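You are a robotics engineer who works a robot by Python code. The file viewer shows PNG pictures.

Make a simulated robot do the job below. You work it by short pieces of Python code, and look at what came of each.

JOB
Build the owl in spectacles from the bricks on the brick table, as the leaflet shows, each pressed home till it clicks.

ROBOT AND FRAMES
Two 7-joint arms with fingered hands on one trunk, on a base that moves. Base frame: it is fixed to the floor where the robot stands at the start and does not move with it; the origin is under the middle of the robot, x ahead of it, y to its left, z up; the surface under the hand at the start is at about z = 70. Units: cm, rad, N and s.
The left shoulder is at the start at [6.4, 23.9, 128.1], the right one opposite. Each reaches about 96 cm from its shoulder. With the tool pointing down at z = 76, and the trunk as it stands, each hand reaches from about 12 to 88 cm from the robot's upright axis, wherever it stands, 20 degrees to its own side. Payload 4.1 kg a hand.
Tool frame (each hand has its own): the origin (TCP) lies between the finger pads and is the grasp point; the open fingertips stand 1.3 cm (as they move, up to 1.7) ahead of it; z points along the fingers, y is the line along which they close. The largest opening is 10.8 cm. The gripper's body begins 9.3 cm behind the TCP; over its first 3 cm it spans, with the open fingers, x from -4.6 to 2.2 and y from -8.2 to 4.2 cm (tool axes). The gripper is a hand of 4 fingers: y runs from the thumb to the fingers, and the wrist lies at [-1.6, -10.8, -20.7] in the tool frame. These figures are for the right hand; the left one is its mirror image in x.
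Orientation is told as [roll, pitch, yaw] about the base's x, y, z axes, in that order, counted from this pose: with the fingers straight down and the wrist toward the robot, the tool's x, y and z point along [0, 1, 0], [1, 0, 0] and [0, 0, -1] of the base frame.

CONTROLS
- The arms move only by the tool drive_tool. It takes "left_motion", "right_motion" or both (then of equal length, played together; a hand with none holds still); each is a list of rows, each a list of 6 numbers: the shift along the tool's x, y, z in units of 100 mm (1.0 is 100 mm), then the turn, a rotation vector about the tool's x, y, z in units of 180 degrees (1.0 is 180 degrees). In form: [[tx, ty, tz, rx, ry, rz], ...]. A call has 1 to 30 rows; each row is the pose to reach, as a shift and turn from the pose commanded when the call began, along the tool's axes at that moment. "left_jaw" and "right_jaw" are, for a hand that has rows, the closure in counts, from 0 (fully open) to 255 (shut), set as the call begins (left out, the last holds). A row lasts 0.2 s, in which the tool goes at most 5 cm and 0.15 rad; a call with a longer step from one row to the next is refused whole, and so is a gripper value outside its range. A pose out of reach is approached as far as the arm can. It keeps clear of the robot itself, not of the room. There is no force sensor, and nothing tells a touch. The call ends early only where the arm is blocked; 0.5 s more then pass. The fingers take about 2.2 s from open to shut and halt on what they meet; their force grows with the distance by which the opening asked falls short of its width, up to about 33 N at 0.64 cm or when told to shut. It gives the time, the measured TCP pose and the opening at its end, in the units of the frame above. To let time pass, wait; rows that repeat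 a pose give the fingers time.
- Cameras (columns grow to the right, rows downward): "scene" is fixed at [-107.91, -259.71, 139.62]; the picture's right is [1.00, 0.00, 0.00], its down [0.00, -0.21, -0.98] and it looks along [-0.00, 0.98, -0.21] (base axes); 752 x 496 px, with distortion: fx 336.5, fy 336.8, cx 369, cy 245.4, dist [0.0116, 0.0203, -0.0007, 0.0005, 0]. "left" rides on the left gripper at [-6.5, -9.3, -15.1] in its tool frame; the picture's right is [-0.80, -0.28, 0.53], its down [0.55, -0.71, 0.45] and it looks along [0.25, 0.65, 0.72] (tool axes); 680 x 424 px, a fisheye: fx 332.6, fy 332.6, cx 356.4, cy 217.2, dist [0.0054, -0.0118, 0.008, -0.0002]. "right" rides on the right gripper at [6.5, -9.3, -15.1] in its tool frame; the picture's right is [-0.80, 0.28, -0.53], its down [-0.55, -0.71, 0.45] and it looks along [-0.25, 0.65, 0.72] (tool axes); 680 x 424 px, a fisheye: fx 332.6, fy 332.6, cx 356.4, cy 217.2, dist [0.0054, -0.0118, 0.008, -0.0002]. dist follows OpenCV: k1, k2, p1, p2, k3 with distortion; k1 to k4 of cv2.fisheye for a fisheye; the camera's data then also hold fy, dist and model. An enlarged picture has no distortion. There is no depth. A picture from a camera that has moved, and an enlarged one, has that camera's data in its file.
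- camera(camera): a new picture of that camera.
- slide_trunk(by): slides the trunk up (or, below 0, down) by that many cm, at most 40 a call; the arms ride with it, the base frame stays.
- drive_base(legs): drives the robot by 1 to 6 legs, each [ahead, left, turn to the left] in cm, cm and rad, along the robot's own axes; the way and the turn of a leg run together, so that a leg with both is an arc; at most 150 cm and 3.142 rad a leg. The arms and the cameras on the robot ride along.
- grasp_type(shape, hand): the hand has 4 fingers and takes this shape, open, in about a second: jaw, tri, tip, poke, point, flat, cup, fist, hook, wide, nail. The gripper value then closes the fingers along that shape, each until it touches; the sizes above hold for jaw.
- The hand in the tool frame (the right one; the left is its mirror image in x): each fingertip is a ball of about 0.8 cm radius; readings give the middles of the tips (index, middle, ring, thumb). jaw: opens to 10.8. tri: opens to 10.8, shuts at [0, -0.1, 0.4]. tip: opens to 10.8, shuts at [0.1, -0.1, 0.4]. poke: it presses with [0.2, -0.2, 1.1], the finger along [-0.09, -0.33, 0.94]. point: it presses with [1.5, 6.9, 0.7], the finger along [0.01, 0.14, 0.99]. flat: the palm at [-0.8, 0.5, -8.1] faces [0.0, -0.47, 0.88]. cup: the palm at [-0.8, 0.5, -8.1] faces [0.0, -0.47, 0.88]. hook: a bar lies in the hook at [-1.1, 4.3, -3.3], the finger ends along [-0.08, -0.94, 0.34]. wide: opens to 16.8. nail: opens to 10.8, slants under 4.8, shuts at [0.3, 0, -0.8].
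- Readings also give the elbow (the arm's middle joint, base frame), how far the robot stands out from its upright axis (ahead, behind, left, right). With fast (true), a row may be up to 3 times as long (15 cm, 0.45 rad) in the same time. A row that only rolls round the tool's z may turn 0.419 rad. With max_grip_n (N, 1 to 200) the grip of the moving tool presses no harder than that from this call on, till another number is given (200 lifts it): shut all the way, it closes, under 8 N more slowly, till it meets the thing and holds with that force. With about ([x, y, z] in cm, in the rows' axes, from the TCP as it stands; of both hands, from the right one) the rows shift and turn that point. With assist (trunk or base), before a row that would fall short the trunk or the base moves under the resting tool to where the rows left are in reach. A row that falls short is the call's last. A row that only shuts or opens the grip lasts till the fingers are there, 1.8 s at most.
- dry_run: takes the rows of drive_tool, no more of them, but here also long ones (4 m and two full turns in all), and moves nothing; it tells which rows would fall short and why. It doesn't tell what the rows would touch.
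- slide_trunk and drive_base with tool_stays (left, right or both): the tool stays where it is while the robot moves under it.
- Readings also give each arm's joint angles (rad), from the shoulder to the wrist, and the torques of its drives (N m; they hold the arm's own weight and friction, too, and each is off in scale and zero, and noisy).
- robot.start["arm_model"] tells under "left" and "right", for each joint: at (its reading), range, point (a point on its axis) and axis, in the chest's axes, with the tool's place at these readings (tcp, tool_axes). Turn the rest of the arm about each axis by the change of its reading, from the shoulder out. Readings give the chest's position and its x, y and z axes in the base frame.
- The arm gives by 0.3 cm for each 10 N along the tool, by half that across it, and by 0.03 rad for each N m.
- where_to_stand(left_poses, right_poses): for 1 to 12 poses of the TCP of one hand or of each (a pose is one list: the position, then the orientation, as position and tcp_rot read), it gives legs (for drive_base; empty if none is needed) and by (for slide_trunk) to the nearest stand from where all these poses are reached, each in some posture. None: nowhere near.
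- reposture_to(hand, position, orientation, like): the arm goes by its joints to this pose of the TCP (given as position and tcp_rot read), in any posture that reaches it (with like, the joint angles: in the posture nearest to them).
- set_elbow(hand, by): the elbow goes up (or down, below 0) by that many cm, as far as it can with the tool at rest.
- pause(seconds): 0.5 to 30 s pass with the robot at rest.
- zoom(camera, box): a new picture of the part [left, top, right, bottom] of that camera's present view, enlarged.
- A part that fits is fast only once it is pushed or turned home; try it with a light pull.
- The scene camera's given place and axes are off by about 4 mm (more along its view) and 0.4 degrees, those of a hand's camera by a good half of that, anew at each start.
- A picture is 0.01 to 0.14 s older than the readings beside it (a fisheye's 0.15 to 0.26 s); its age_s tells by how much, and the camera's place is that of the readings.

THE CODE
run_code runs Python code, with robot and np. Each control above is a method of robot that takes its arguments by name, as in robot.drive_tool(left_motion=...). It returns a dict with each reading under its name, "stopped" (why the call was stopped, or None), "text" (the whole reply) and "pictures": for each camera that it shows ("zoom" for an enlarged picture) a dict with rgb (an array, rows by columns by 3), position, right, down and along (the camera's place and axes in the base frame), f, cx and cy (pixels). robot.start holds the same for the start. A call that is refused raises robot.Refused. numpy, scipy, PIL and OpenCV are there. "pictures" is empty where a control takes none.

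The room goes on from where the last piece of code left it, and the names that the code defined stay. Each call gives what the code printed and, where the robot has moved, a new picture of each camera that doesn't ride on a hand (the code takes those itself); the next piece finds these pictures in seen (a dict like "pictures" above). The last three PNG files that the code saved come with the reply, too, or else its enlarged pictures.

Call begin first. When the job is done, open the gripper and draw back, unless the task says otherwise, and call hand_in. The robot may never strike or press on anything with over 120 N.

Request:
begin()

```text
The code runs in /workdir/runs/start0.
clock: 0.0
left_position: [40.98, 38.02, 92.49]
left_tcp_rot: [-0.001, 0.001, -0.001]
left_width: 10.76
left_shape: jaw
left_fingertips: [[-0.92, 6.07, 0.4], [0.95, 6.17, 0.38], [2.8, 6.19, -0.06], [0.7, -6.1, 0.17]]
left_joint angles: [-0.262, 0.691, -0.03, 2.512, 0.431, -1.464, 0.499]
left_joint torques: [3.82, 11.27, 5.13, 6.42, -1.07, 0.84, -0.02]
left_elbow: [0.25, 48.39, 99.12]
right_position: [56.12, -2.9, 93.06]
right_tcp_rot: [-0.001, 0.002, 0.001]
right_width: 10.78
right_shape: jaw
right_fingertips: [[0.87, 6.04, 0.42], [-1.09, 6.2, 0.39], [-2.84, 6.18, 0.0], [-0.69, -6.11, 0.2]]
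right_joint angles: [1.161, 0.67, -1.562, 2.133, 0.482, -1.506, 1.838]
right_joint torques: [28.44, 7.12, 11.59, 2.13, -1.75, -0.22, -0.09]
right_elbow: [42.81, -38.21, 118.44]
trunk travel left (down, up): [-78.7, 15.3]
robot x, y, heading: [0.38, -0.08, 0.004]
stands out: [64.3, 28.9, 56.4, 45.4]
chest position: [0.42, 0.18, 128.0]
chest axes: [[1.0, 0.0, -0.0028], [0.0, 1.0, -0.001], [0.0028, 0.001, 1.0]]
at 0 s; pictures: scene
```

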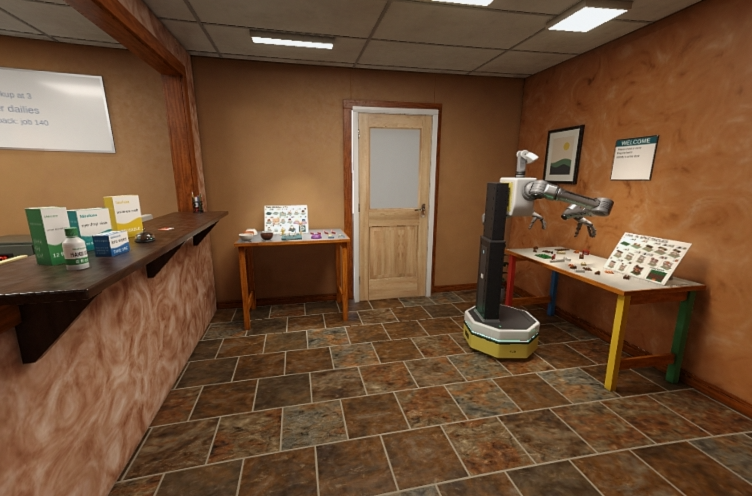

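```python
from PIL import Image
import os, json
def save(p,name):
    Image.fromarray(p['rgb']).save(name)
r=robot.zoom(camera='scene',box=[500,210,710,330]); save(r['pictures']['zoom'],'z.png')
for c in ['left','right']:
    r=robot.camera(camera=c); save(r['pictures'][c],c+'.png'); print({k:v for k,v in r['pictures'][c].items() if k!='rgb'})
print(r['text'])
print(robot.start.keys())
print(robot.start['arm_model'])
```

```text
{'position': array([ 31.74,  31.39, 107.77]), 'right': array([-0.2821, -0.7997, -0.53  ]), 'down': array([-0.707 ,  0.5467, -0.4486]), 'along': array([ 0.6485,  0.2481, -0.7196]), 'f': 332.6, 'cx': 356.4, 'cy': 217.2, 'fy': 332.6, 'dist': array([ 0.0054, -0.0118,  0.008 , -0.0002]), 'model': 'fisheye', 'age_s': 0.252}
{'position': array([ 46.66,   3.64, 108.26]), 'right': array([ 0.2822, -0.7969,  0.5342]), 'down': array([-0.7058, -0.5496, -0.447 ]), 'along': array([ 0.6497, -0.2508, -0.7176]), 'f': 332.6, 'cx': 356.4, 'cy': 217.2, 'fy': 332.6, 'dist': array([ 0.0054, -0.0118,  0.008 , -0.0002]), 'model': 'fisheye', 'age_s': 0.228}
taken
dict_keys(['stopped', 'text', 'clock', 'left_position', 'left_tcp_rot', 'left_width', 'left_shape', 'left_fingertips', 'left_joint angles', 'left_joint torques', 'left_elbow', 'right_position', 'right_tcp_rot', 'right_width', 'right_shape', 'right_fingertips', 'right_joint angles', 'right_joint torques', 'right_elbow', 'trunk travel left (down, up)', 'robot x, y, heading', 'stands out', 'chest position', 'chest axes', 'pictures', 'arm_model'])
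{'left': {'at': [-0.26162, 0.6908, -0.03019, 2.51223, 0.43075, -1.46503, 0.49951], 'range': [[-1.15192, 2.96706], [-0.40143, 2.56563], [-2.56563, 2.56563], [0.03491, 2.51327], [-2.86234, 2.86234], [-2.00713, 2.00713], [-3.00197, 3.00197]], 'point': [[6.64, 16.44, 0.06], [6.08, 23.78, 0.14], [3.36, 31.0, -8.37], [0.04, 48.01, -29.05], [10.07, 44.28, -26.41], [29.59, 39.3, -14.54], [32.92, 39.3, -18.92]], 'axis': [[0.0008, -0.9551, -0.2964], [0.9667, 0.0767, -0.2443], [0.237, -0.6286, 0.7407], [-0.1259, -0.7759, -0.6182], [-0.7586, 0.4768, -0.444], [-0.3813, -0.8775, -0.2908], [-0.6054, -0.0007, 0.7959]], 'slides': [False, False, False, False, False, False, False], 'tcp': [40.5, 37.69, -35.19], 'tool_axes': [[0.0001, 1.0, 0.0009], [1.0, -0.0001, 0.0045], [0.0045, 0.0009, -1.0]]}, 'right': {'at': [1.16029, 0.67021, -1.56224, 2.13209, 0.48206, -1.50587, 1.8387], 'range': [[-1.15192, 2.96706], [-0.40143, 2.56563], [-2.56563, 2.56563], [0.03491, 2.51327], [-2.86234, 2.86234], [-2.00713, 2.00713], [-3.00197, 3.00197]], 'point': [[6.64, -16.69, 0.03], [8.63, -23.66, 1.28], [18.46, -28.89, -1.55], [42.45, -38.41, -9.43], [43.49, -28.03, -13.0], [44.66, -4.71, -13.93], [47.99, -4.71, -18.31]], 'axis': [[-0.0008, -0.9556, 0.2946], [-0.3966, -0.2701, -0.8774], [0.8555, -0.4553, -0.2465], [0.3937, 0.2629, 0.8808], [-0.1707, 0.9625, -0.211], [0.7676, 0.2642, 0.5839], [0.6054, 0.0004, -0.796]], 'slides': [False, False, False, False, False, False, False], 'tcp': [55.58, -3.08, -34.57], 'tool_axes': [[0.0002, 1.0, 0.0006], [1.0, -0.0002, 0.0044], [0.0044, 0.0006, -1.0]]}}
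at 0 s; pictures: z.png, left.png, right.png
```

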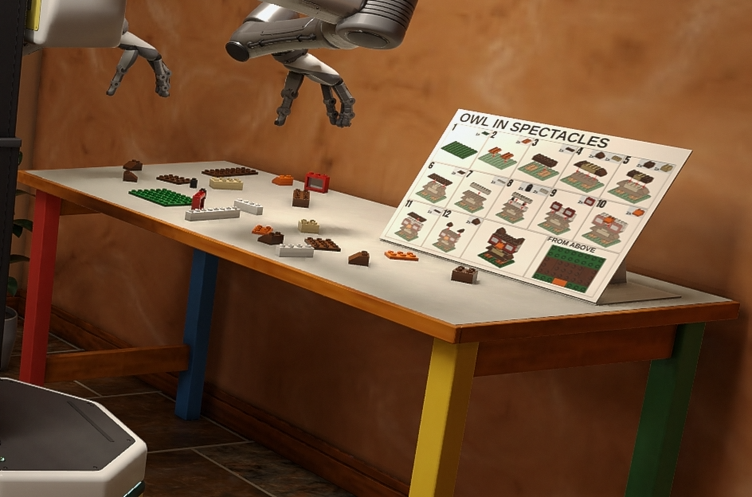

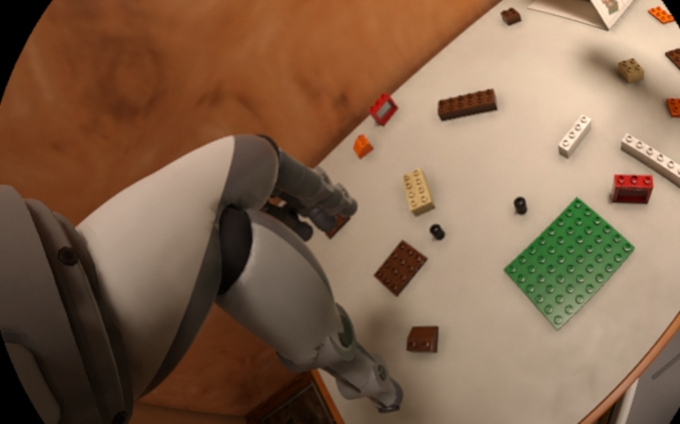

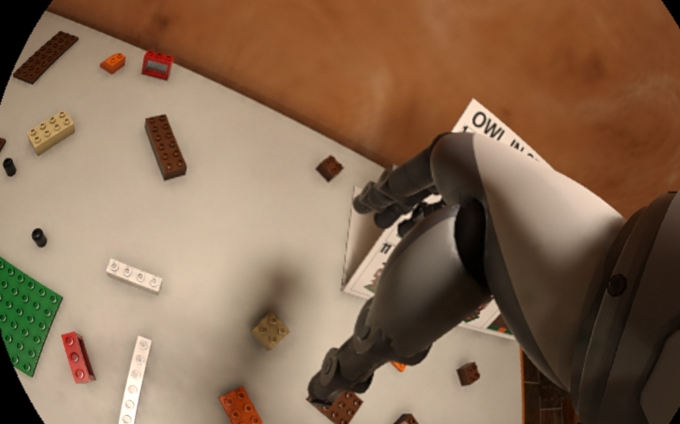

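```python
r=robot.zoom(camera='scene',box=[602,228,698,292]); save(r['pictures']['zoom'],'z.png')
print({k:v for k,v in r['pictures']['zoom'].items() if k!='rgb'}, r['pictures']['zoom']['rgb'].shape)
r=robot.zoom(camera='scene',box=[510,225,620,298]); save(r['pictures']['zoom'],'z2.png')
r=robot.zoom(camera='scene',box=[235,195,345,268]); save(r['pictures']['zoom'],'z3.png')
```

```text
{'position': array([-107.91, -259.71,  139.62]), 'right': array([1.    , 0.0022, 0.    ]), 'down': array([ 5.000e-04, -2.070e-01, -9.783e-01]), 'along': array([-0.0021,  0.9783, -0.207 ]), 'f': 2644.1, 'cx': -1786.1, 'cy': 134.0, 'age_s': 0.047} (497, 752, 3)
at 0 s; pictures: z.png, z2.png, z3.png
```

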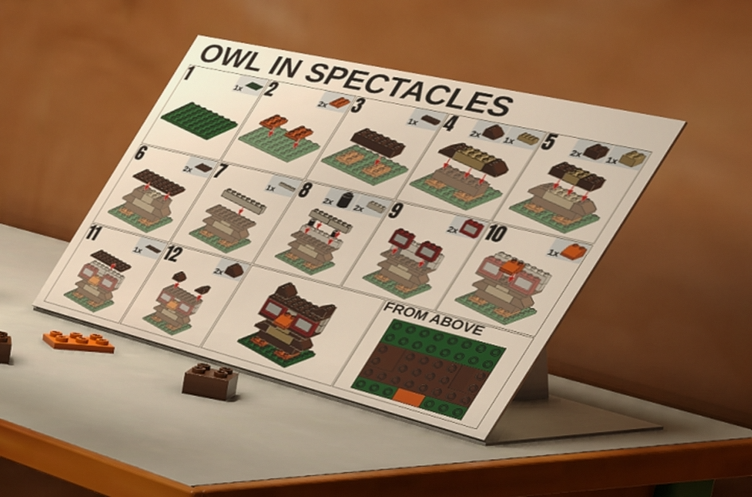

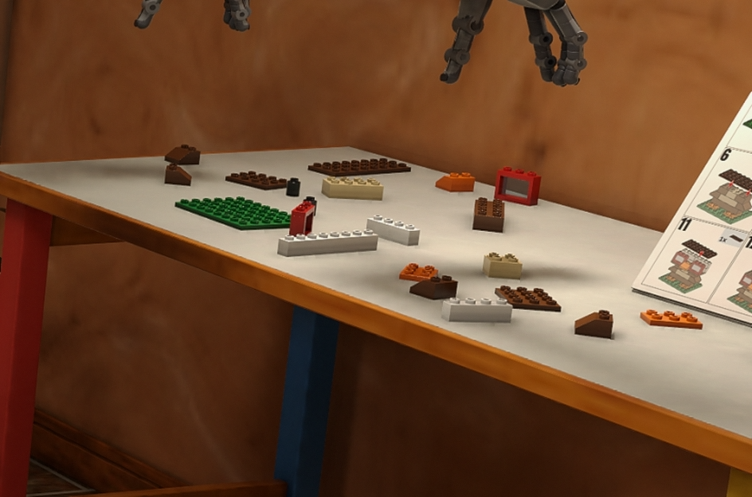

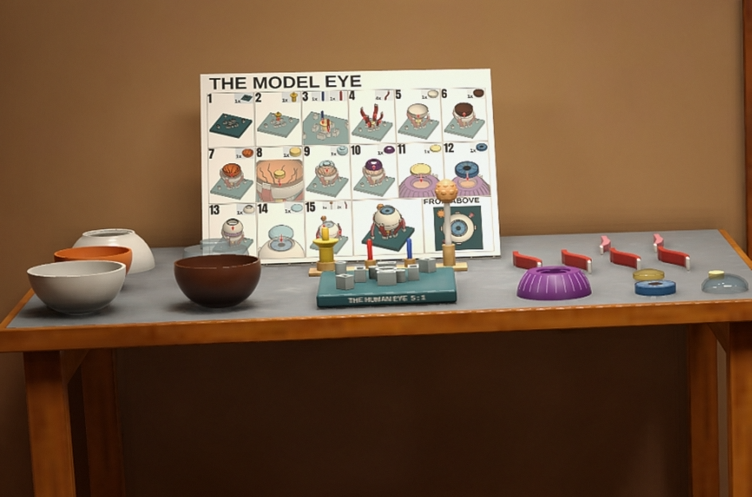

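```python
import cv2, pickle, time
from scipy.spatial.transform import Rotation as Rot, Slerp
from PIL import ImageDraw
np.set_printoptions(precision=3,suppress=True,linewidth=160)
R0=np.array([[0,1,0],[1,0,0],[0,0,-1.]]).T
def rpy2R(r): return Rot.from_euler('xyz',r).as_matrix()@R0
def R2rpy(R): return Rot.from_matrix(R@R0.T).as_euler('xyz')
def rays(p,uv):
    uv=np.atleast_2d(np.array(uv,float))
    K=np.array([[p['f'],0,p['cx']],[0,p.get('fy',p['f']),p['cy']],[0,0,1]])
    if 'dist' in p and p.get('model')=='fisheye':
        x=(uv[:,0]-p['cx'])/p['f']; y=(uv[:,1]-p['cy'])/p.get('fy',p['f'])
        td=np.hypot(x,y); k=p['dist']; t=td.copy()
        for _ in range(15):
            t=td/(1+k[0]*t**2+k[1]*t**4+k[2]*t**6+k[3]*t**8)
        s=np.sin(t)/np.maximum(td,1e-9)
        d=np.c_[x*s,y*s,np.cos(t)]
    elif 'dist' in p:
        n=cv2.undistortPoints(uv.reshape(-1,1,2),K,np.array(p['dist'])).reshape(-1,2); d=np.c_[n,np.ones(len(n))]
    else:
        d=np.c_[(uv[:,0]-p['cx'])/p['f'],(uv[:,1]-p['cy'])/p.get('fy',p['f']),np.ones(len(uv))]
    M=np.array([p['right'],p['down'],p['along']])
    d=d@M
    return d/np.linalg.norm(d,axis=1)[:,None]
def onz(p,uv,z):
    d=rays(p,uv); o=np.array(p['position'])
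    return o+d*((z-o[2])/d[:,2])[:,None]
def proj(p,P):
    P=np.atleast_2d(np.array(P,float)); M=np.array([p['right'],p['down'],p['along']])
    c=(P-np.array(p['position']))@M.T
    if p.get('model')=='fisheye':
        r=np.hypot(c[:,0],c[:,1]); t=np.arctan2(r,c[:,2]); k=p['dist']
        td=t*(1+k[0]*t**2+k[1]*t**4+k[2]*t**6+k[3]*t**8); s=td/np.maximum(r,1e-9)
        return np.c_[p['cx']+p['f']*c[:,0]*s,p['cy']+p.get('fy',p['f'])*c[:,1]*s]
    x=c[:,0]/c[:,2]; y=c[:,1]/c[:,2]
    if 'dist' in p:
        k1,k2,p1,p2,k3=p['dist']; r2=x*x+y*y; f=1+k1*r2+k2*r2**2+k3*r2**3
        x,y=x*f+2*p1*x*y+p2*(r2+2*x*x),y*f+p1*(r2+2*y*y)+2*p2*x*y
    return np.c_[p['cx']+p['f']*x,p['cy']+p.get('fy',p['f'])*y]
def tri(obs):
    A=np.zeros((3,3));b=np.zeros(3)
    for p,uv in obs:
        d=rays(p,uv)[0]; Q=np.eye(3)-np.outer(d,d); A+=Q; b+=Q@np.array(p['position'])
    X=np.linalg.solve(A,b)
    return X,[float(np.linalg.norm(proj(p,X)[0]-uv)) for p,uv in obs]
pz=robot.zoom(camera='scene',box=[602,228,698,292])['pictures']['zoom']
print(onz(pz,[(34,308),(485,441),(662,429)],70))
pz2=robot.zoom(camera='scene',box=[500,210,710,330])['pictures']['zoom']
print(onz(pz2,[(457,327),(738,303),(18,171),(235,160)],70))
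pl=robot.camera(camera='left')['pictures']['left']; pr=robot.camera(camera='right')['pictures']['right']
print(onz(pl,[(577,198),(634,248),(558,328),(505,270)],70))
print(onz(pr,[(343,290),(520,338)],70))
print(tri([(pl,(520,205)),(pr,(39,237))]),tri([(pl,(437,231)),(pr,(10,167))]),tri([(pl,(631,68)),(pr,(271,328))]))
```

```text
[[ 68.153 -11.841  70.   ]
 [ 78.175 -52.068  70.   ]
 [ 95.529 -48.913  70.   ]]
[[ 45.482 -64.232  70.   ]
 [102.602 -51.955  70.   ]
 [ 19.582  51.594  70.   ]
 [ 81.619  64.928  70.   ]]
[[48.038 17.213 70.   ]
 [38.659 15.576 70.   ]
 [36.519 28.038 70.   ]
 [45.762 29.796 70.   ]]
[[ 68.6   -11.886  70.   ]
 [ 79.364 -55.308  70.   ]]
(array([51.291, 23.892, 71.158]), [0.18216160178592977, 0.22092559741033152]) (array([54.963, 34.494, 70.936]), [0.17179220010007668, 0.1638387622138097]) (array([57.945, -4.555, 71.927]), [1.3449729132429185, 1.8454669831699002])
at 0 s; pictures: 008_zoom.png, 009_zoom.png
```

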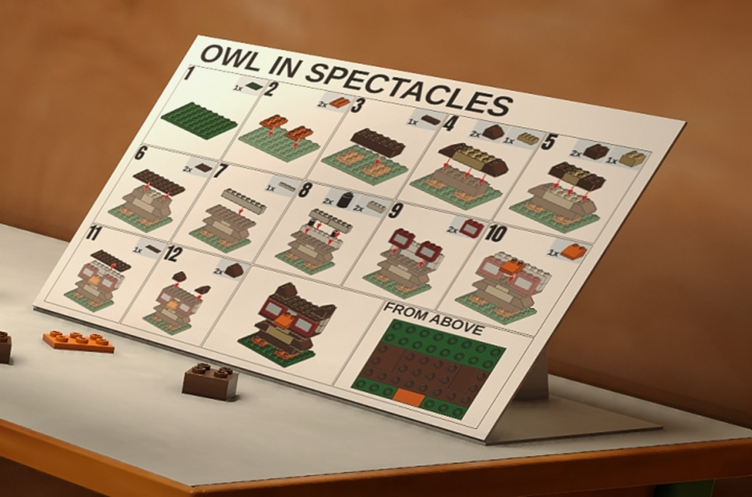

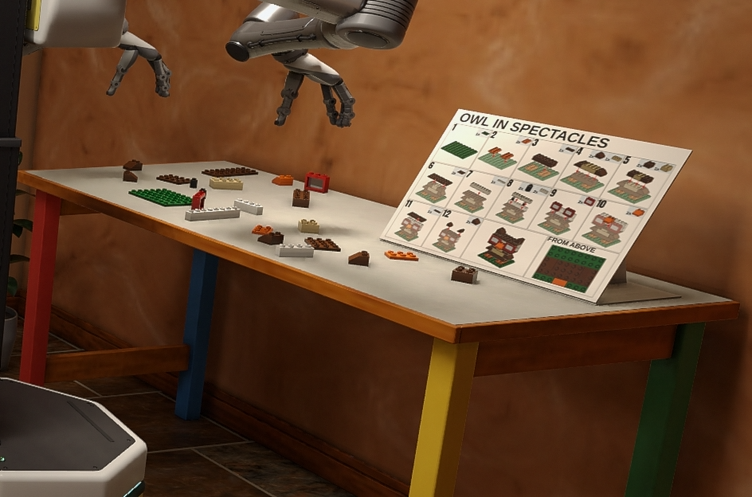

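```python
S={'last':robot.start}
CMD={}
def upd(r):
    if 'left_position' in r: S['last']=r
    return r
def meas(h):
    r=S['last']; return np.array(r[h+'_position'],float), rpy2R(r[h+'_tcp_rot'])
def sync(h): CMD[h]=meas(h)
sync('left');sync('right')
def rowsfor(h,poses):
    p0,Rc=CMD[h]; rows=[]
    for p,R in poses:
        rows.append(list(Rc.T@(np.array(p)-p0)/10)+list(Rot.from_matrix(Rc.T@R).as_rotvec()/np.pi))
    return [[float(x) for x in r] for r in rows]
def interp(a,b,step=3.5,rstep=0.12,n=None):
    (p0,Ra),(p1,Rb)=a,b
    rv=Rot.from_matrix(Ra.T@Rb).as_rotvec()
    if n is None: n=max(1,int(np.ceil(max(np.linalg.norm(np.array(p1)-p0)/step,np.linalg.norm(rv)/rstep))))
    return [(p0+(np.array(p1)-p0)*i/n, Ra@Rot.from_rotvec(rv*i/n).as_matrix()) for i in range(1,n+1)]
def play(h,poses,jaw=None,verbose=True,**kw):
    r=None
    for i in range(0,len(poses),30):
        ch=poses[i:i+30]
        a={h+'_motion':rowsfor(h,ch)}
        if jaw is not None: a[h+'_jaw']=int(round(jaw))
        r=upd(robot.drive_tool(**a,**kw))
        if r['stopped']:
            print('STOPPED',r['stopped'],r['text'][:600]); sync(h); return r
        CMD[h]=(np.array(ch[-1][0],float),ch[-1][1])
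    if verbose: rep(h)
    return r
def rep(h):
    p,R=meas(h); r=S['last']
    print(h,'t',r['clock'],'pos',p,'rpy',np.array(r[h+'_tcp_rot']),'w',r[h+'_width'],'err',p-CMD[h][0],Rot.from_matrix(R@CMD[h][1].T).as_rotvec())
def move(h,p=None,R=None,jaw=None,step=3.5,rstep=0.12,hold=0,**kw):
    if p is None: p=CMD[h][0]
    if R is None: R=CMD[h][1]
    R=np.array(R,float)
    if R.shape==(3,): R=rpy2R(R)
    ps=interp(CMD[h],(np.array(p,float),R),step,rstep)
    return play(h,ps+[ps[-1]]*hold,jaw,**kw)
def dry(h,poses):
    poses=[(np.array(p,float),rpy2R(R) if np.array(R).shape==(3,) else R) for p,R in poses]
    r=robot.dry_run(**{h+'_motion':rowsfor(h,poses)}); return r['text']
def cam(h,name=None):
    p=robot.camera(camera=h)['pictures'][h]
    if name: save(p,name)
    return p
def zoom(h,box,name=None):
    p=robot.zoom(camera=h,box=[int(round(b)) for b in box])['pictures']['zoom']
    if name: save(p,name)
    return p
print(dry('right',[([58,-44,95],[0,0,-0.3])]))
r=move('right',[58,-44,95],[0,0,-0.3])
print(r['text'])
pr=cam('right','right.png')
```

```text
every row is in reach
right fingertips at the last pose, as now bent (base frame): [[63.9, -45.0, 94.7], [63.5, -46.9, 94.7], [62.9, -48.6, 95.1], [51.8, -42.9, 94.9]]
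right t 3.5 pos [ 57.76 -44.07  95.1 ] rpy [ 0.002  0.001 -0.303] w 10.78 err [-0.24 -0.07  0.1 ] [ 0.002  0.    -0.003]
clock: 3.5
left_position: [40.99, 37.72, 92.58]
left_tcp_rot: [0.0, 0.001, -0.001]
left_width: 10.76
left_shape: jaw
left_fingertips: [[-0.92, 6.07, 0.4], [0.95, 6.17, 0.38], [2.8, 6.19, -0.06], [0.7, -6.1, 0.17]]
left_joint angles: [-0.258, 0.693, -0.028, 2.513, 0.436, -1.471, 0.503]
left_joint torques: [4.26, 11.47, 5.3, 6.12, -1.05, 0.81, -0.01]
left_elbow: [0.54, 48.0, 98.92]
right_position: [57.76, -44.07, 95.1]
right_tcp_rot: [0.002, 0.001, -0.303]
right_width: 10.78
right_shape: jaw
right_fingertips: [[0.87, 6.04, 0.42], [-1.09, 6.2, 0.39], [-2.84, 6.18, 0.0], [-0.69, -6.11, 0.2]]
right_joint angles: [0.932, 1.536, -1.489, 2.11, 0.522, -0.883, 1.637]
right_joint torques: [19.91, 14.85, 11.32, -0.09, -1.3, -0.12, -0.01]
right_elbow: [21.55, -59.55, 130.51]
right joints allow a turn about the tool's z of: [1.745, -0.698]
trunk travel left (down, up): [-78.7, 15.3]
robot x, y, heading: [0.38, -0.08, 0.004]
stands out: [65.7, 28.9, 56.3, 68.0]
chest position: [0.3, 0.02, 127.78]
chest axes: [[1.0, -0.0001, -0.0022], [0.0001, 1.0, 0.0005], [0.0022, -0.0005, 1.0]]
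at 4 s; pictures: scene, right.png
```

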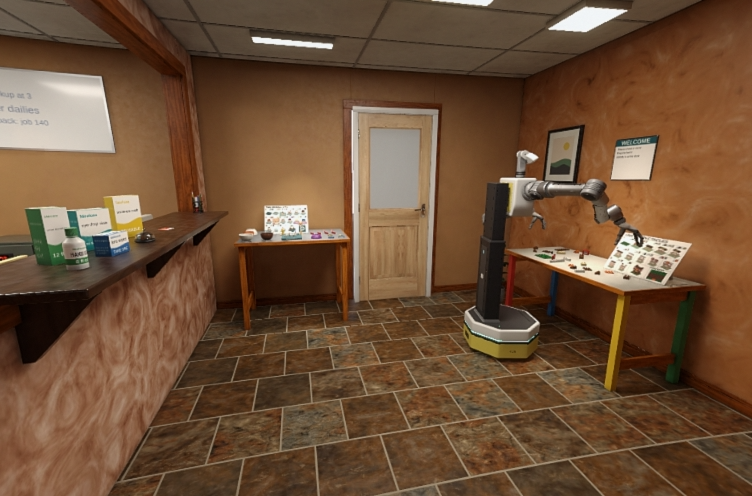

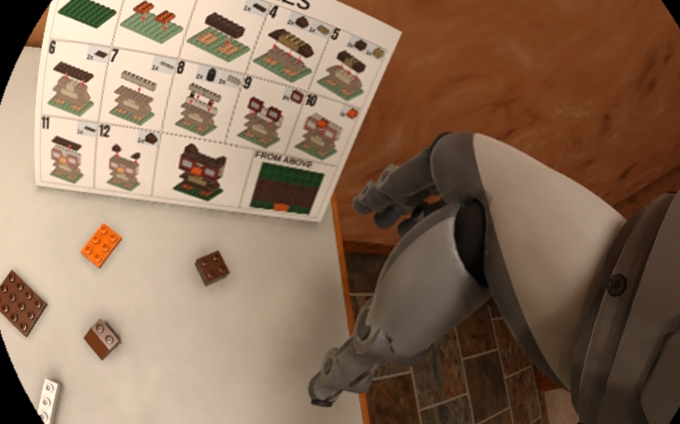

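```python
Rn=Rot.from_rotvec(np.array([0.22,-0.97,0])*0.25).as_matrix()@rpy2R([0,0,-0.3])
print(dry('right',[([65,-45,96],Rn)]))
r=move('right',[65,-45,96],Rn)
pr=cam('right','right.png')
```

```text
every row is in reach
right fingertips at the last pose, as now bent (base frame): [[70.8, -46.1, 97.2], [70.4, -47.9, 96.9], [69.8, -49.6, 97.1], [59.0, -43.9, 94.5]]
right t 4.6 pos [ 64.87 -45.02  96.06] rpy [ 0.126 -0.216 -0.311] w 10.78 err [-0.13 -0.02  0.06] [-0.001 -0.001  0.003]
at 5 s; pictures: scene, right.png
```

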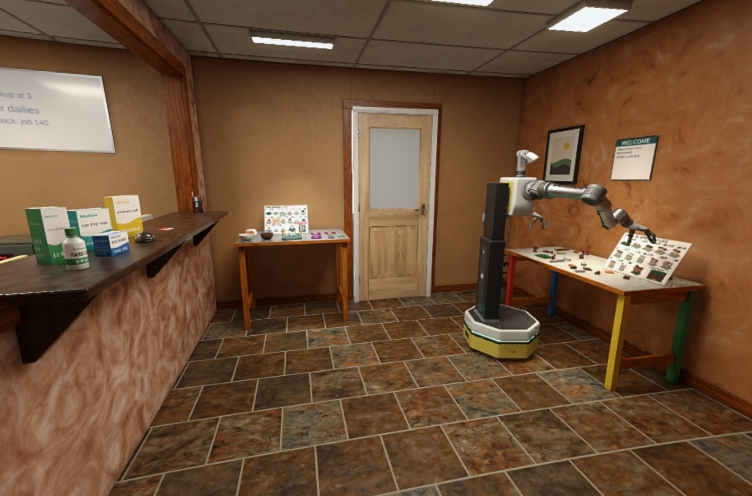

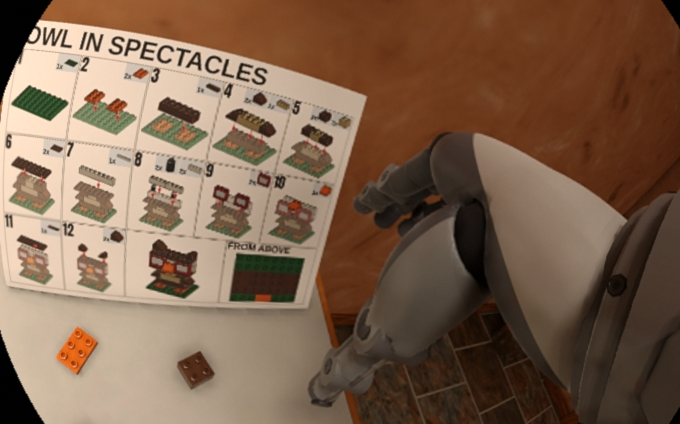

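```python
a=zoom('right',[30,55,170,145],'a.png'); b=zoom('right',[125,70,240,160],'b.png'); c=zoom('right',[205,80,320,172],'c.png')
print({k:v for k,v in a.items() if k!='rgb'},a['rgb'].shape)
```

```text
{'position': array([ 54.33, -36.88, 109.64]), 'right': array([-0.086, -0.873,  0.481]), 'down': array([-0.703, -0.289, -0.65 ]), 'along': array([ 0.706, -0.394, -0.589]), 'f': 624.0, 'cx': 1078.3, 'cy': 685.0, 'age_s': 0.205} (680, 680, 3)
at 5 s; pictures: a.png, b.png, c.png
```

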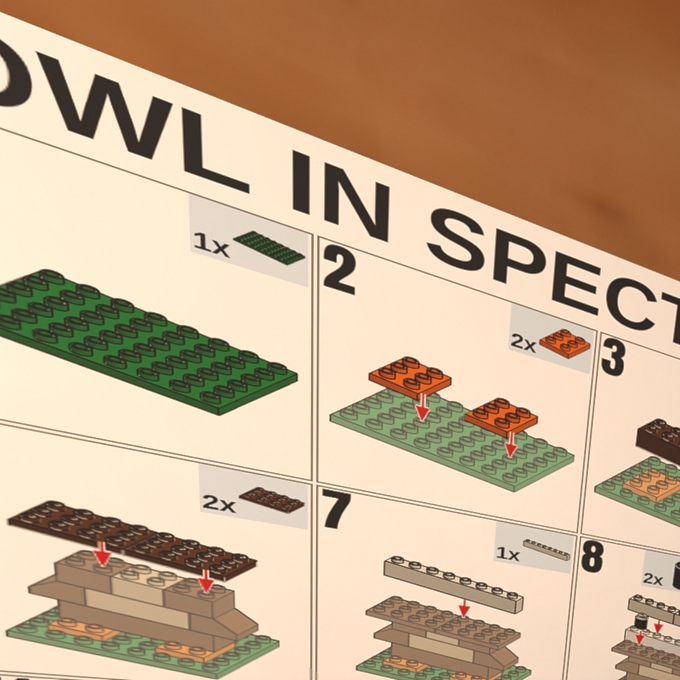

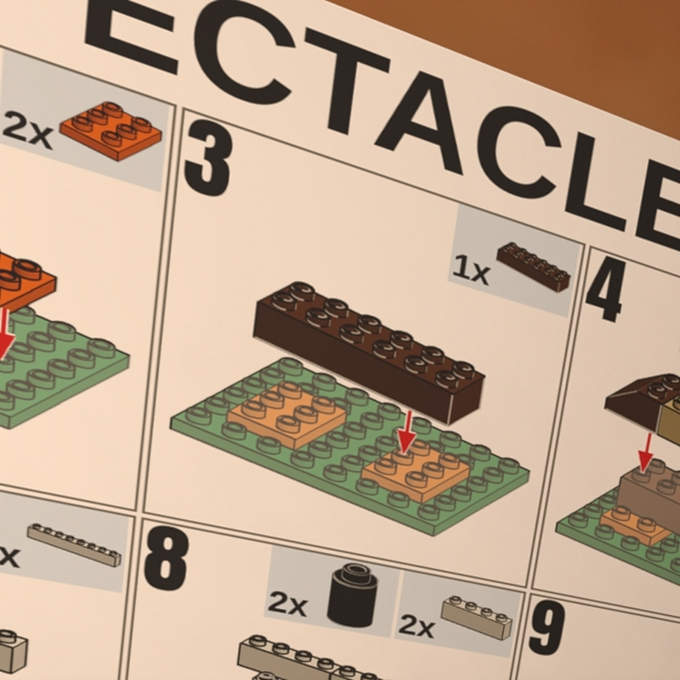

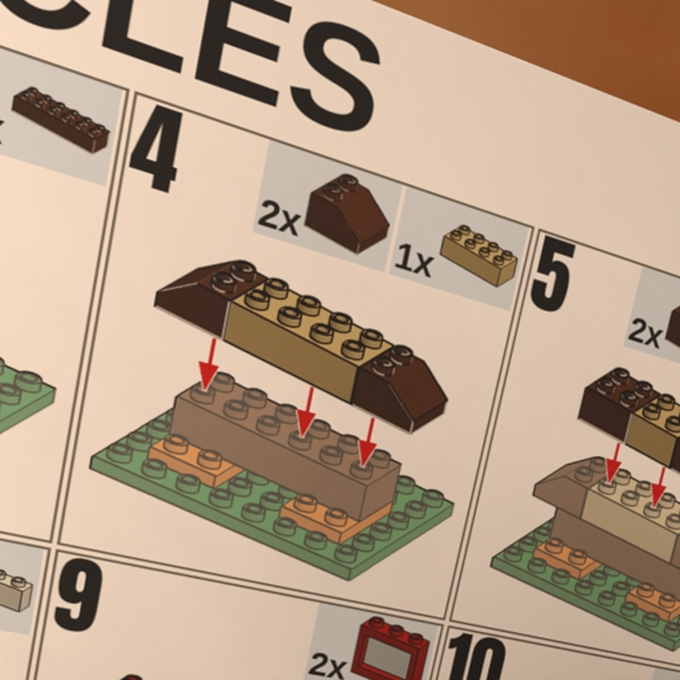

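```python
TR,e1=tri([(pz,(686,122)),(pr,(366,96))]); BR,e2=tri([(pz,(485,441)),(pr,(307,308))]); BL,e3=tri([(pz,(34,308)),(pr,(7,285))])
print(TR,e1,BR,e2,BL,e3)
ex=(BR-BL); W=np.linalg.norm(ex); ex/=W; ey=(BR-TR); ey-=ex*(ey@ex); H=np.linalg.norm(ey); ey/=H; TL=BL-ey*H
print(W,H,ex,ey)
def rect(h,O,ex,ey,w,hh,ppc,name=None,pfull=None):
    # rectified view of a planar patch using a zoom
    if pfull is None: pfull=cam(h)
    cs=np.array([O+ex*w*a+ey*hh*b for a in (0,.5,1) for b in (0,.5,1)])
    uv=proj(pfull,cs); lo=uv.min(0)-2; hi=uv.max(0)+2
    Hh,Ww=pfull['rgb'].shape[:2]
    lo=np.maximum(lo,0); hi=np.minimum(hi,[Ww,Hh])
    z=zoom(h,[lo[0],lo[1],hi[0],hi[1]])
    X,Y=np.meshgrid((np.arange(int(w*ppc))+.5)/ppc,(np.arange(int(hh*ppc))+.5)/ppc)
    P=O+X.reshape(-1,1)*ex+Y.reshape(-1,1)*ey
    m=proj(z,P).astype(np.float32).reshape(X.shape+(2,))
    im=cv2.remap(z['rgb'],m[...,0],m[...,1],cv2.INTER_CUBIC)
    if name: Image.fromarray(im).save(name)
    return im,z
im,_=rect('right',TL,ex,ey,W,H,25,'a.png',pr)
```

```text
[ 92.463 -49.069  96.469] [4.677256035454173, 2.828515917745604] [ 78.166 -52.52   70.32 ] [5.748935824523586, 2.552170514977185] [ 68.825 -11.372  69.8  ] [3.688008579791115, 1.9053646678815286]
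42.197735608142835 30.001372740919884 [ 0.221 -0.975  0.012] [-0.476 -0.119 -0.872]
at 5 s; pictures: a.png
```

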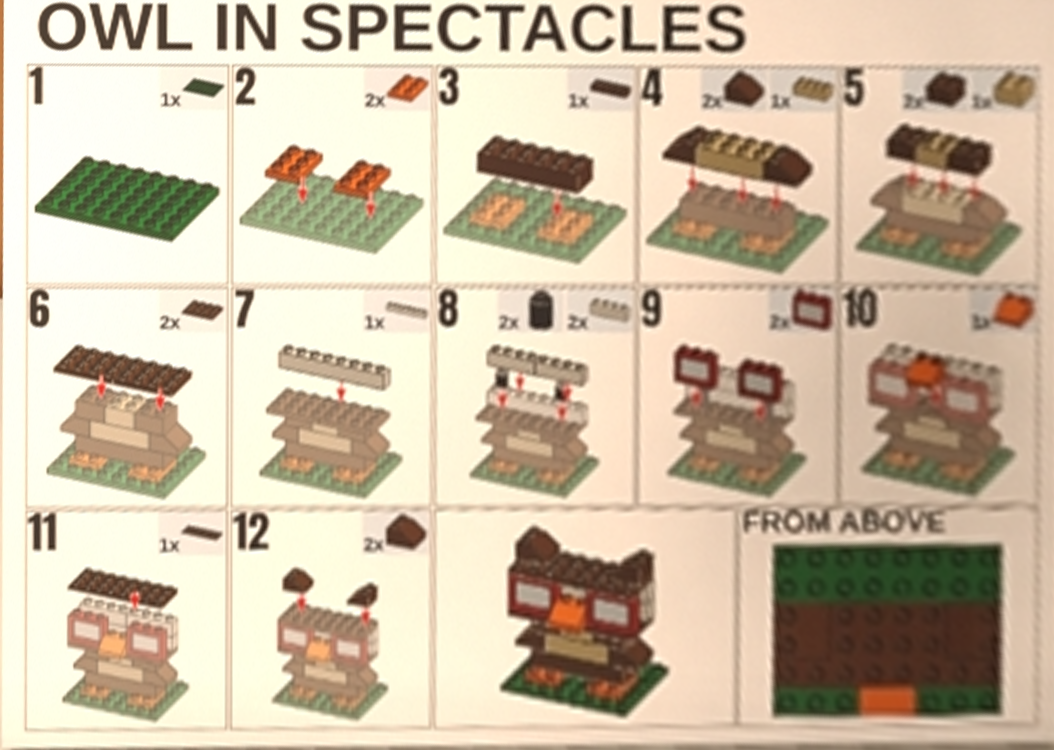

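```python
def panel(i,j,name,w=1):
    x0=(27+203.5*j)/25; y0=(65+221*i)/25
    return rect('right',TL+ex*(x0-.2)+ey*(y0-.2),ex,ey,8.5*w,9.2,95,name,pr)
panel(0,4,'a.png');panel(1,0,'b.png');panel(1,1,'c.png');
```

```text
at 5 s; pictures: a.png, b.png, c.png
```

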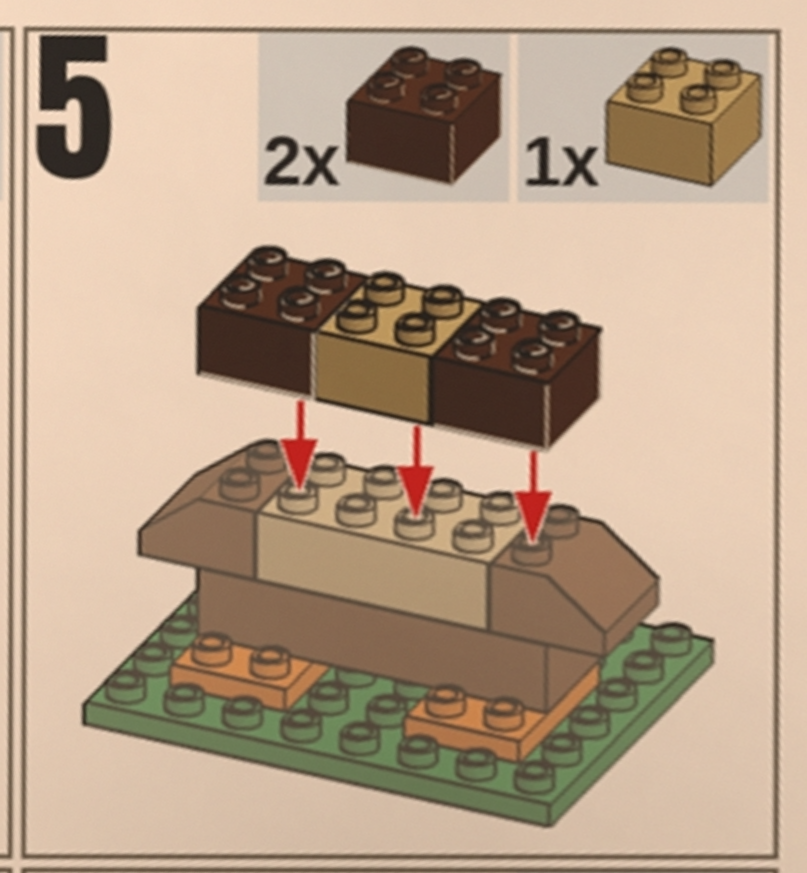

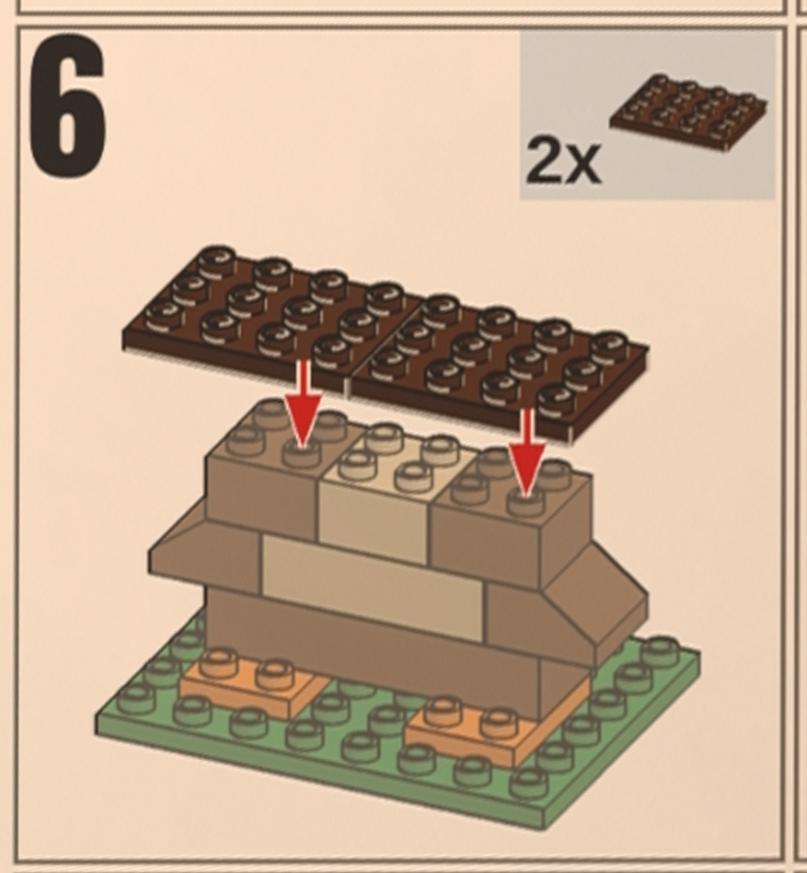

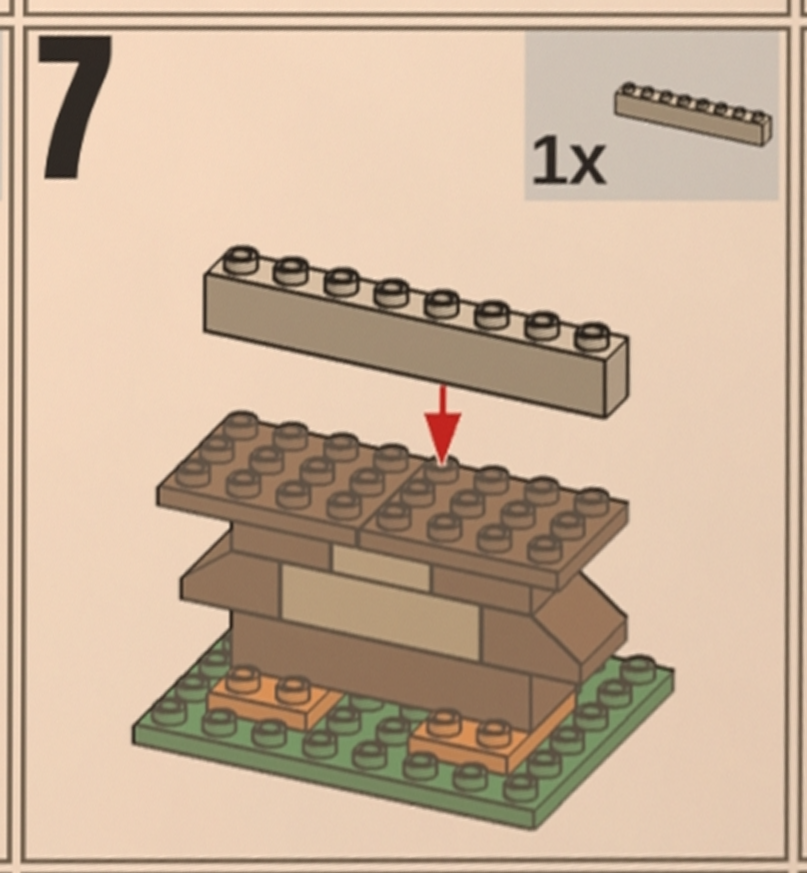

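```python
panel(1,2,'a.png');panel(1,3,'b.png');panel(1,4,'c.png');
```

```text
at 5 s; pictures: a.png, b.png, c.png
```

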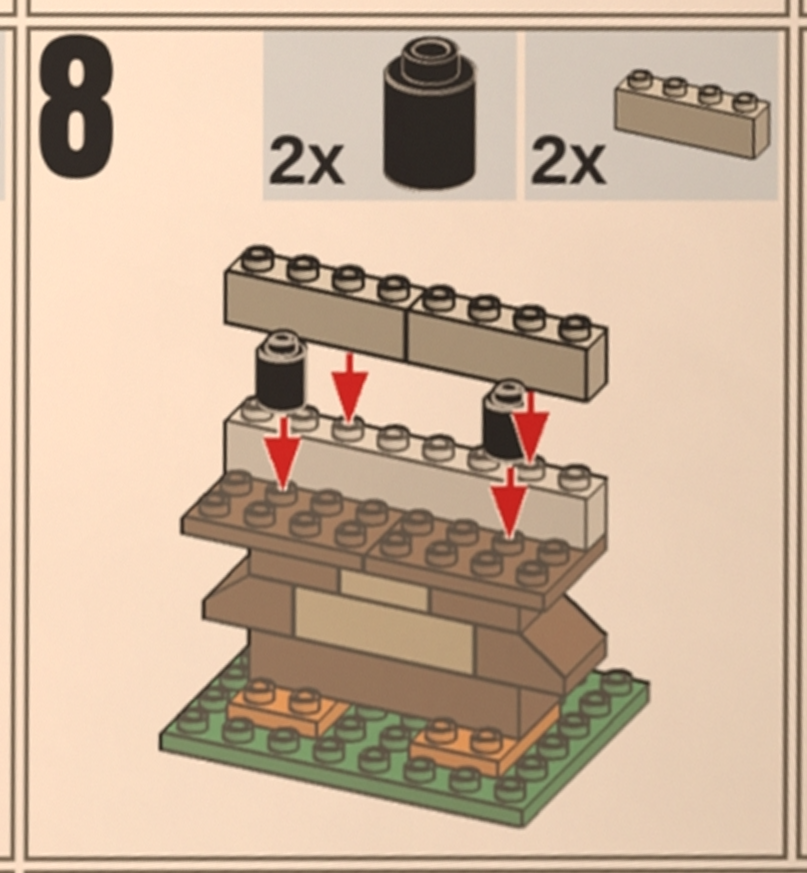

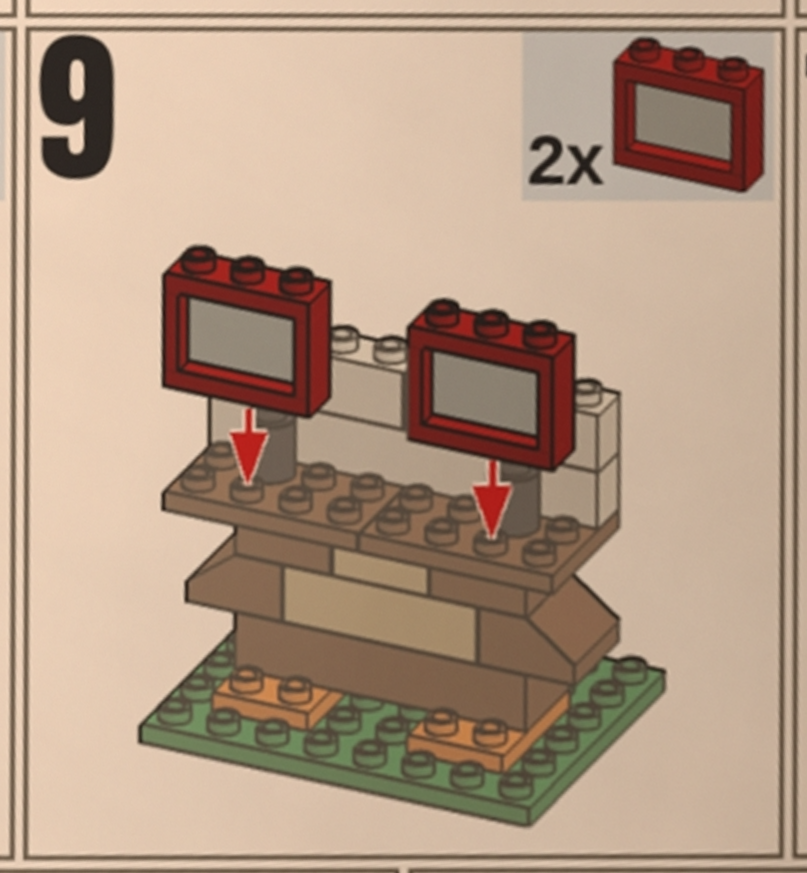

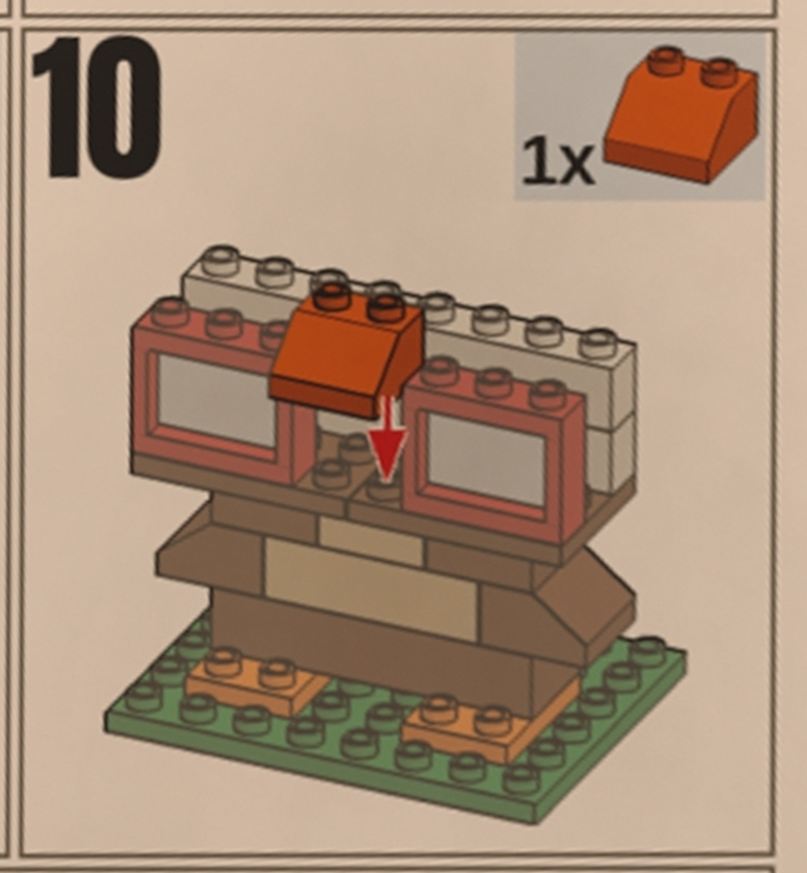

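```python
panel(2,0,'a.png');panel(2,1,'b.png');panel(2,2.2,'c.png',1.1);
```

```text
at 5 s; pictures: a.png, b.png, c.png
```

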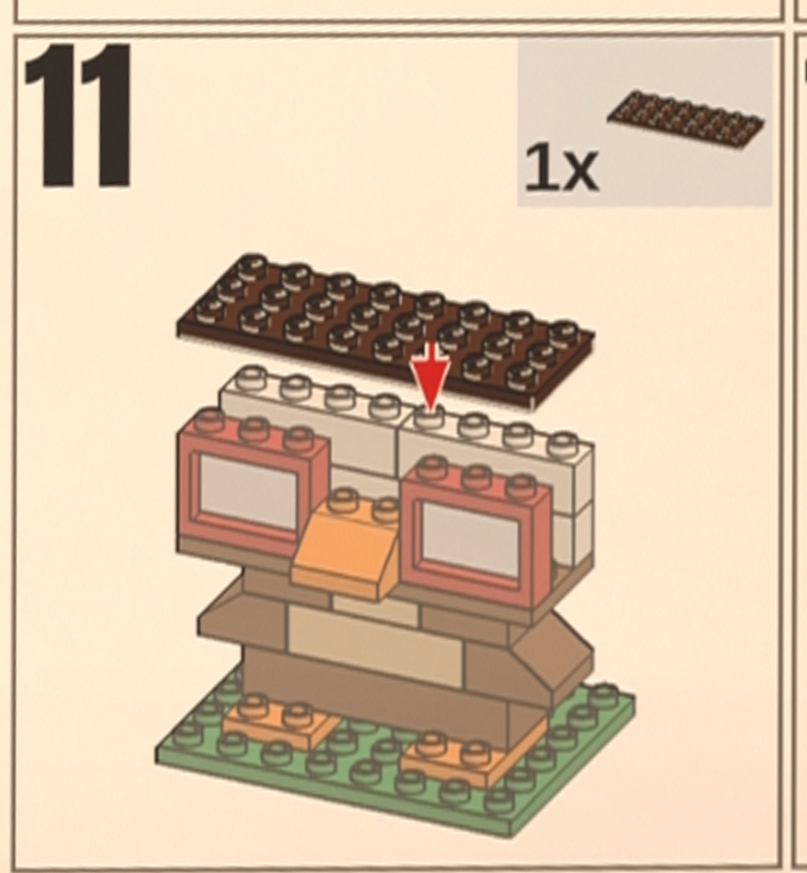

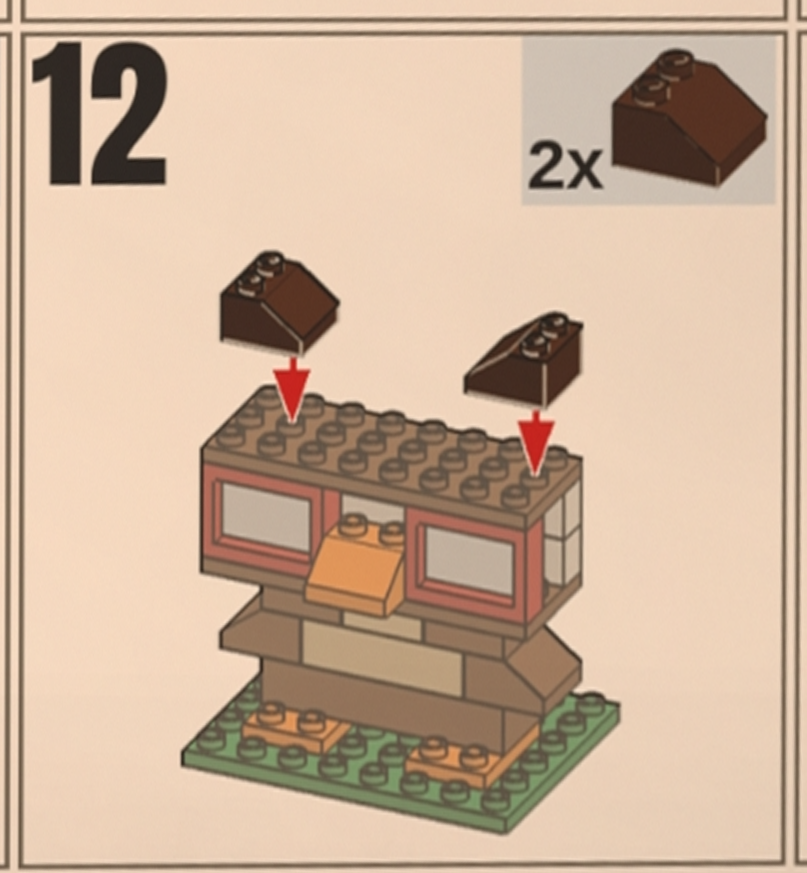

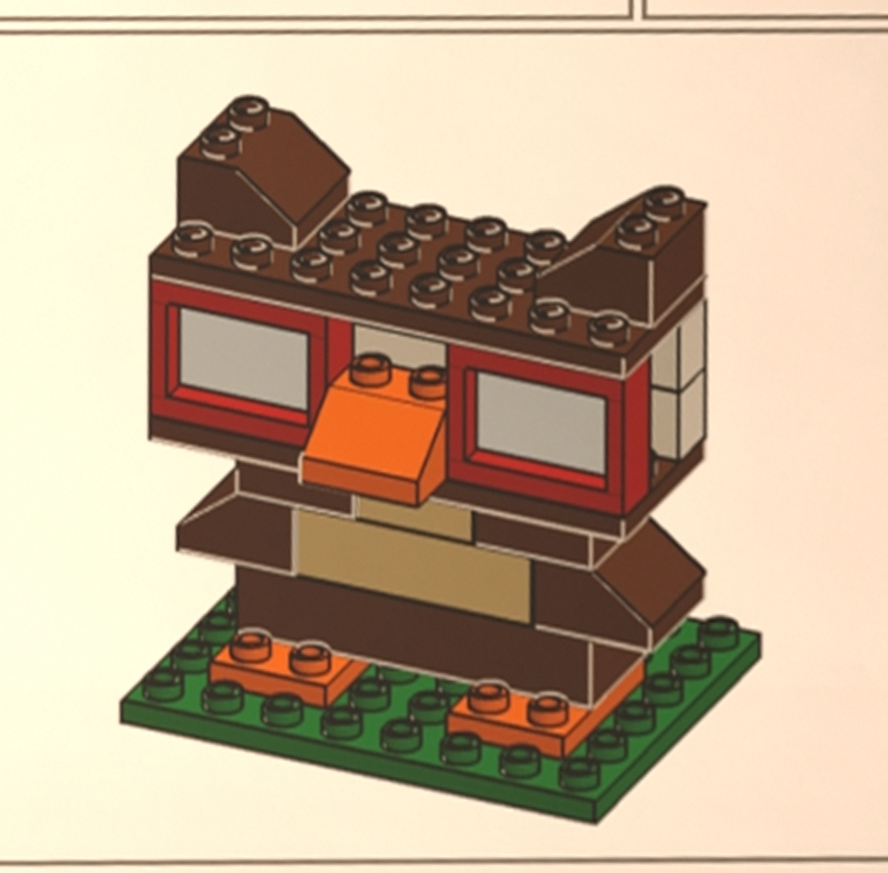

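```python
panel(2,3.5,'a.png',1.4);panel(0,1,'b.png');panel(0,2,'c.png');
```

```text
at 5 s; pictures: a.png, b.png, c.png
```

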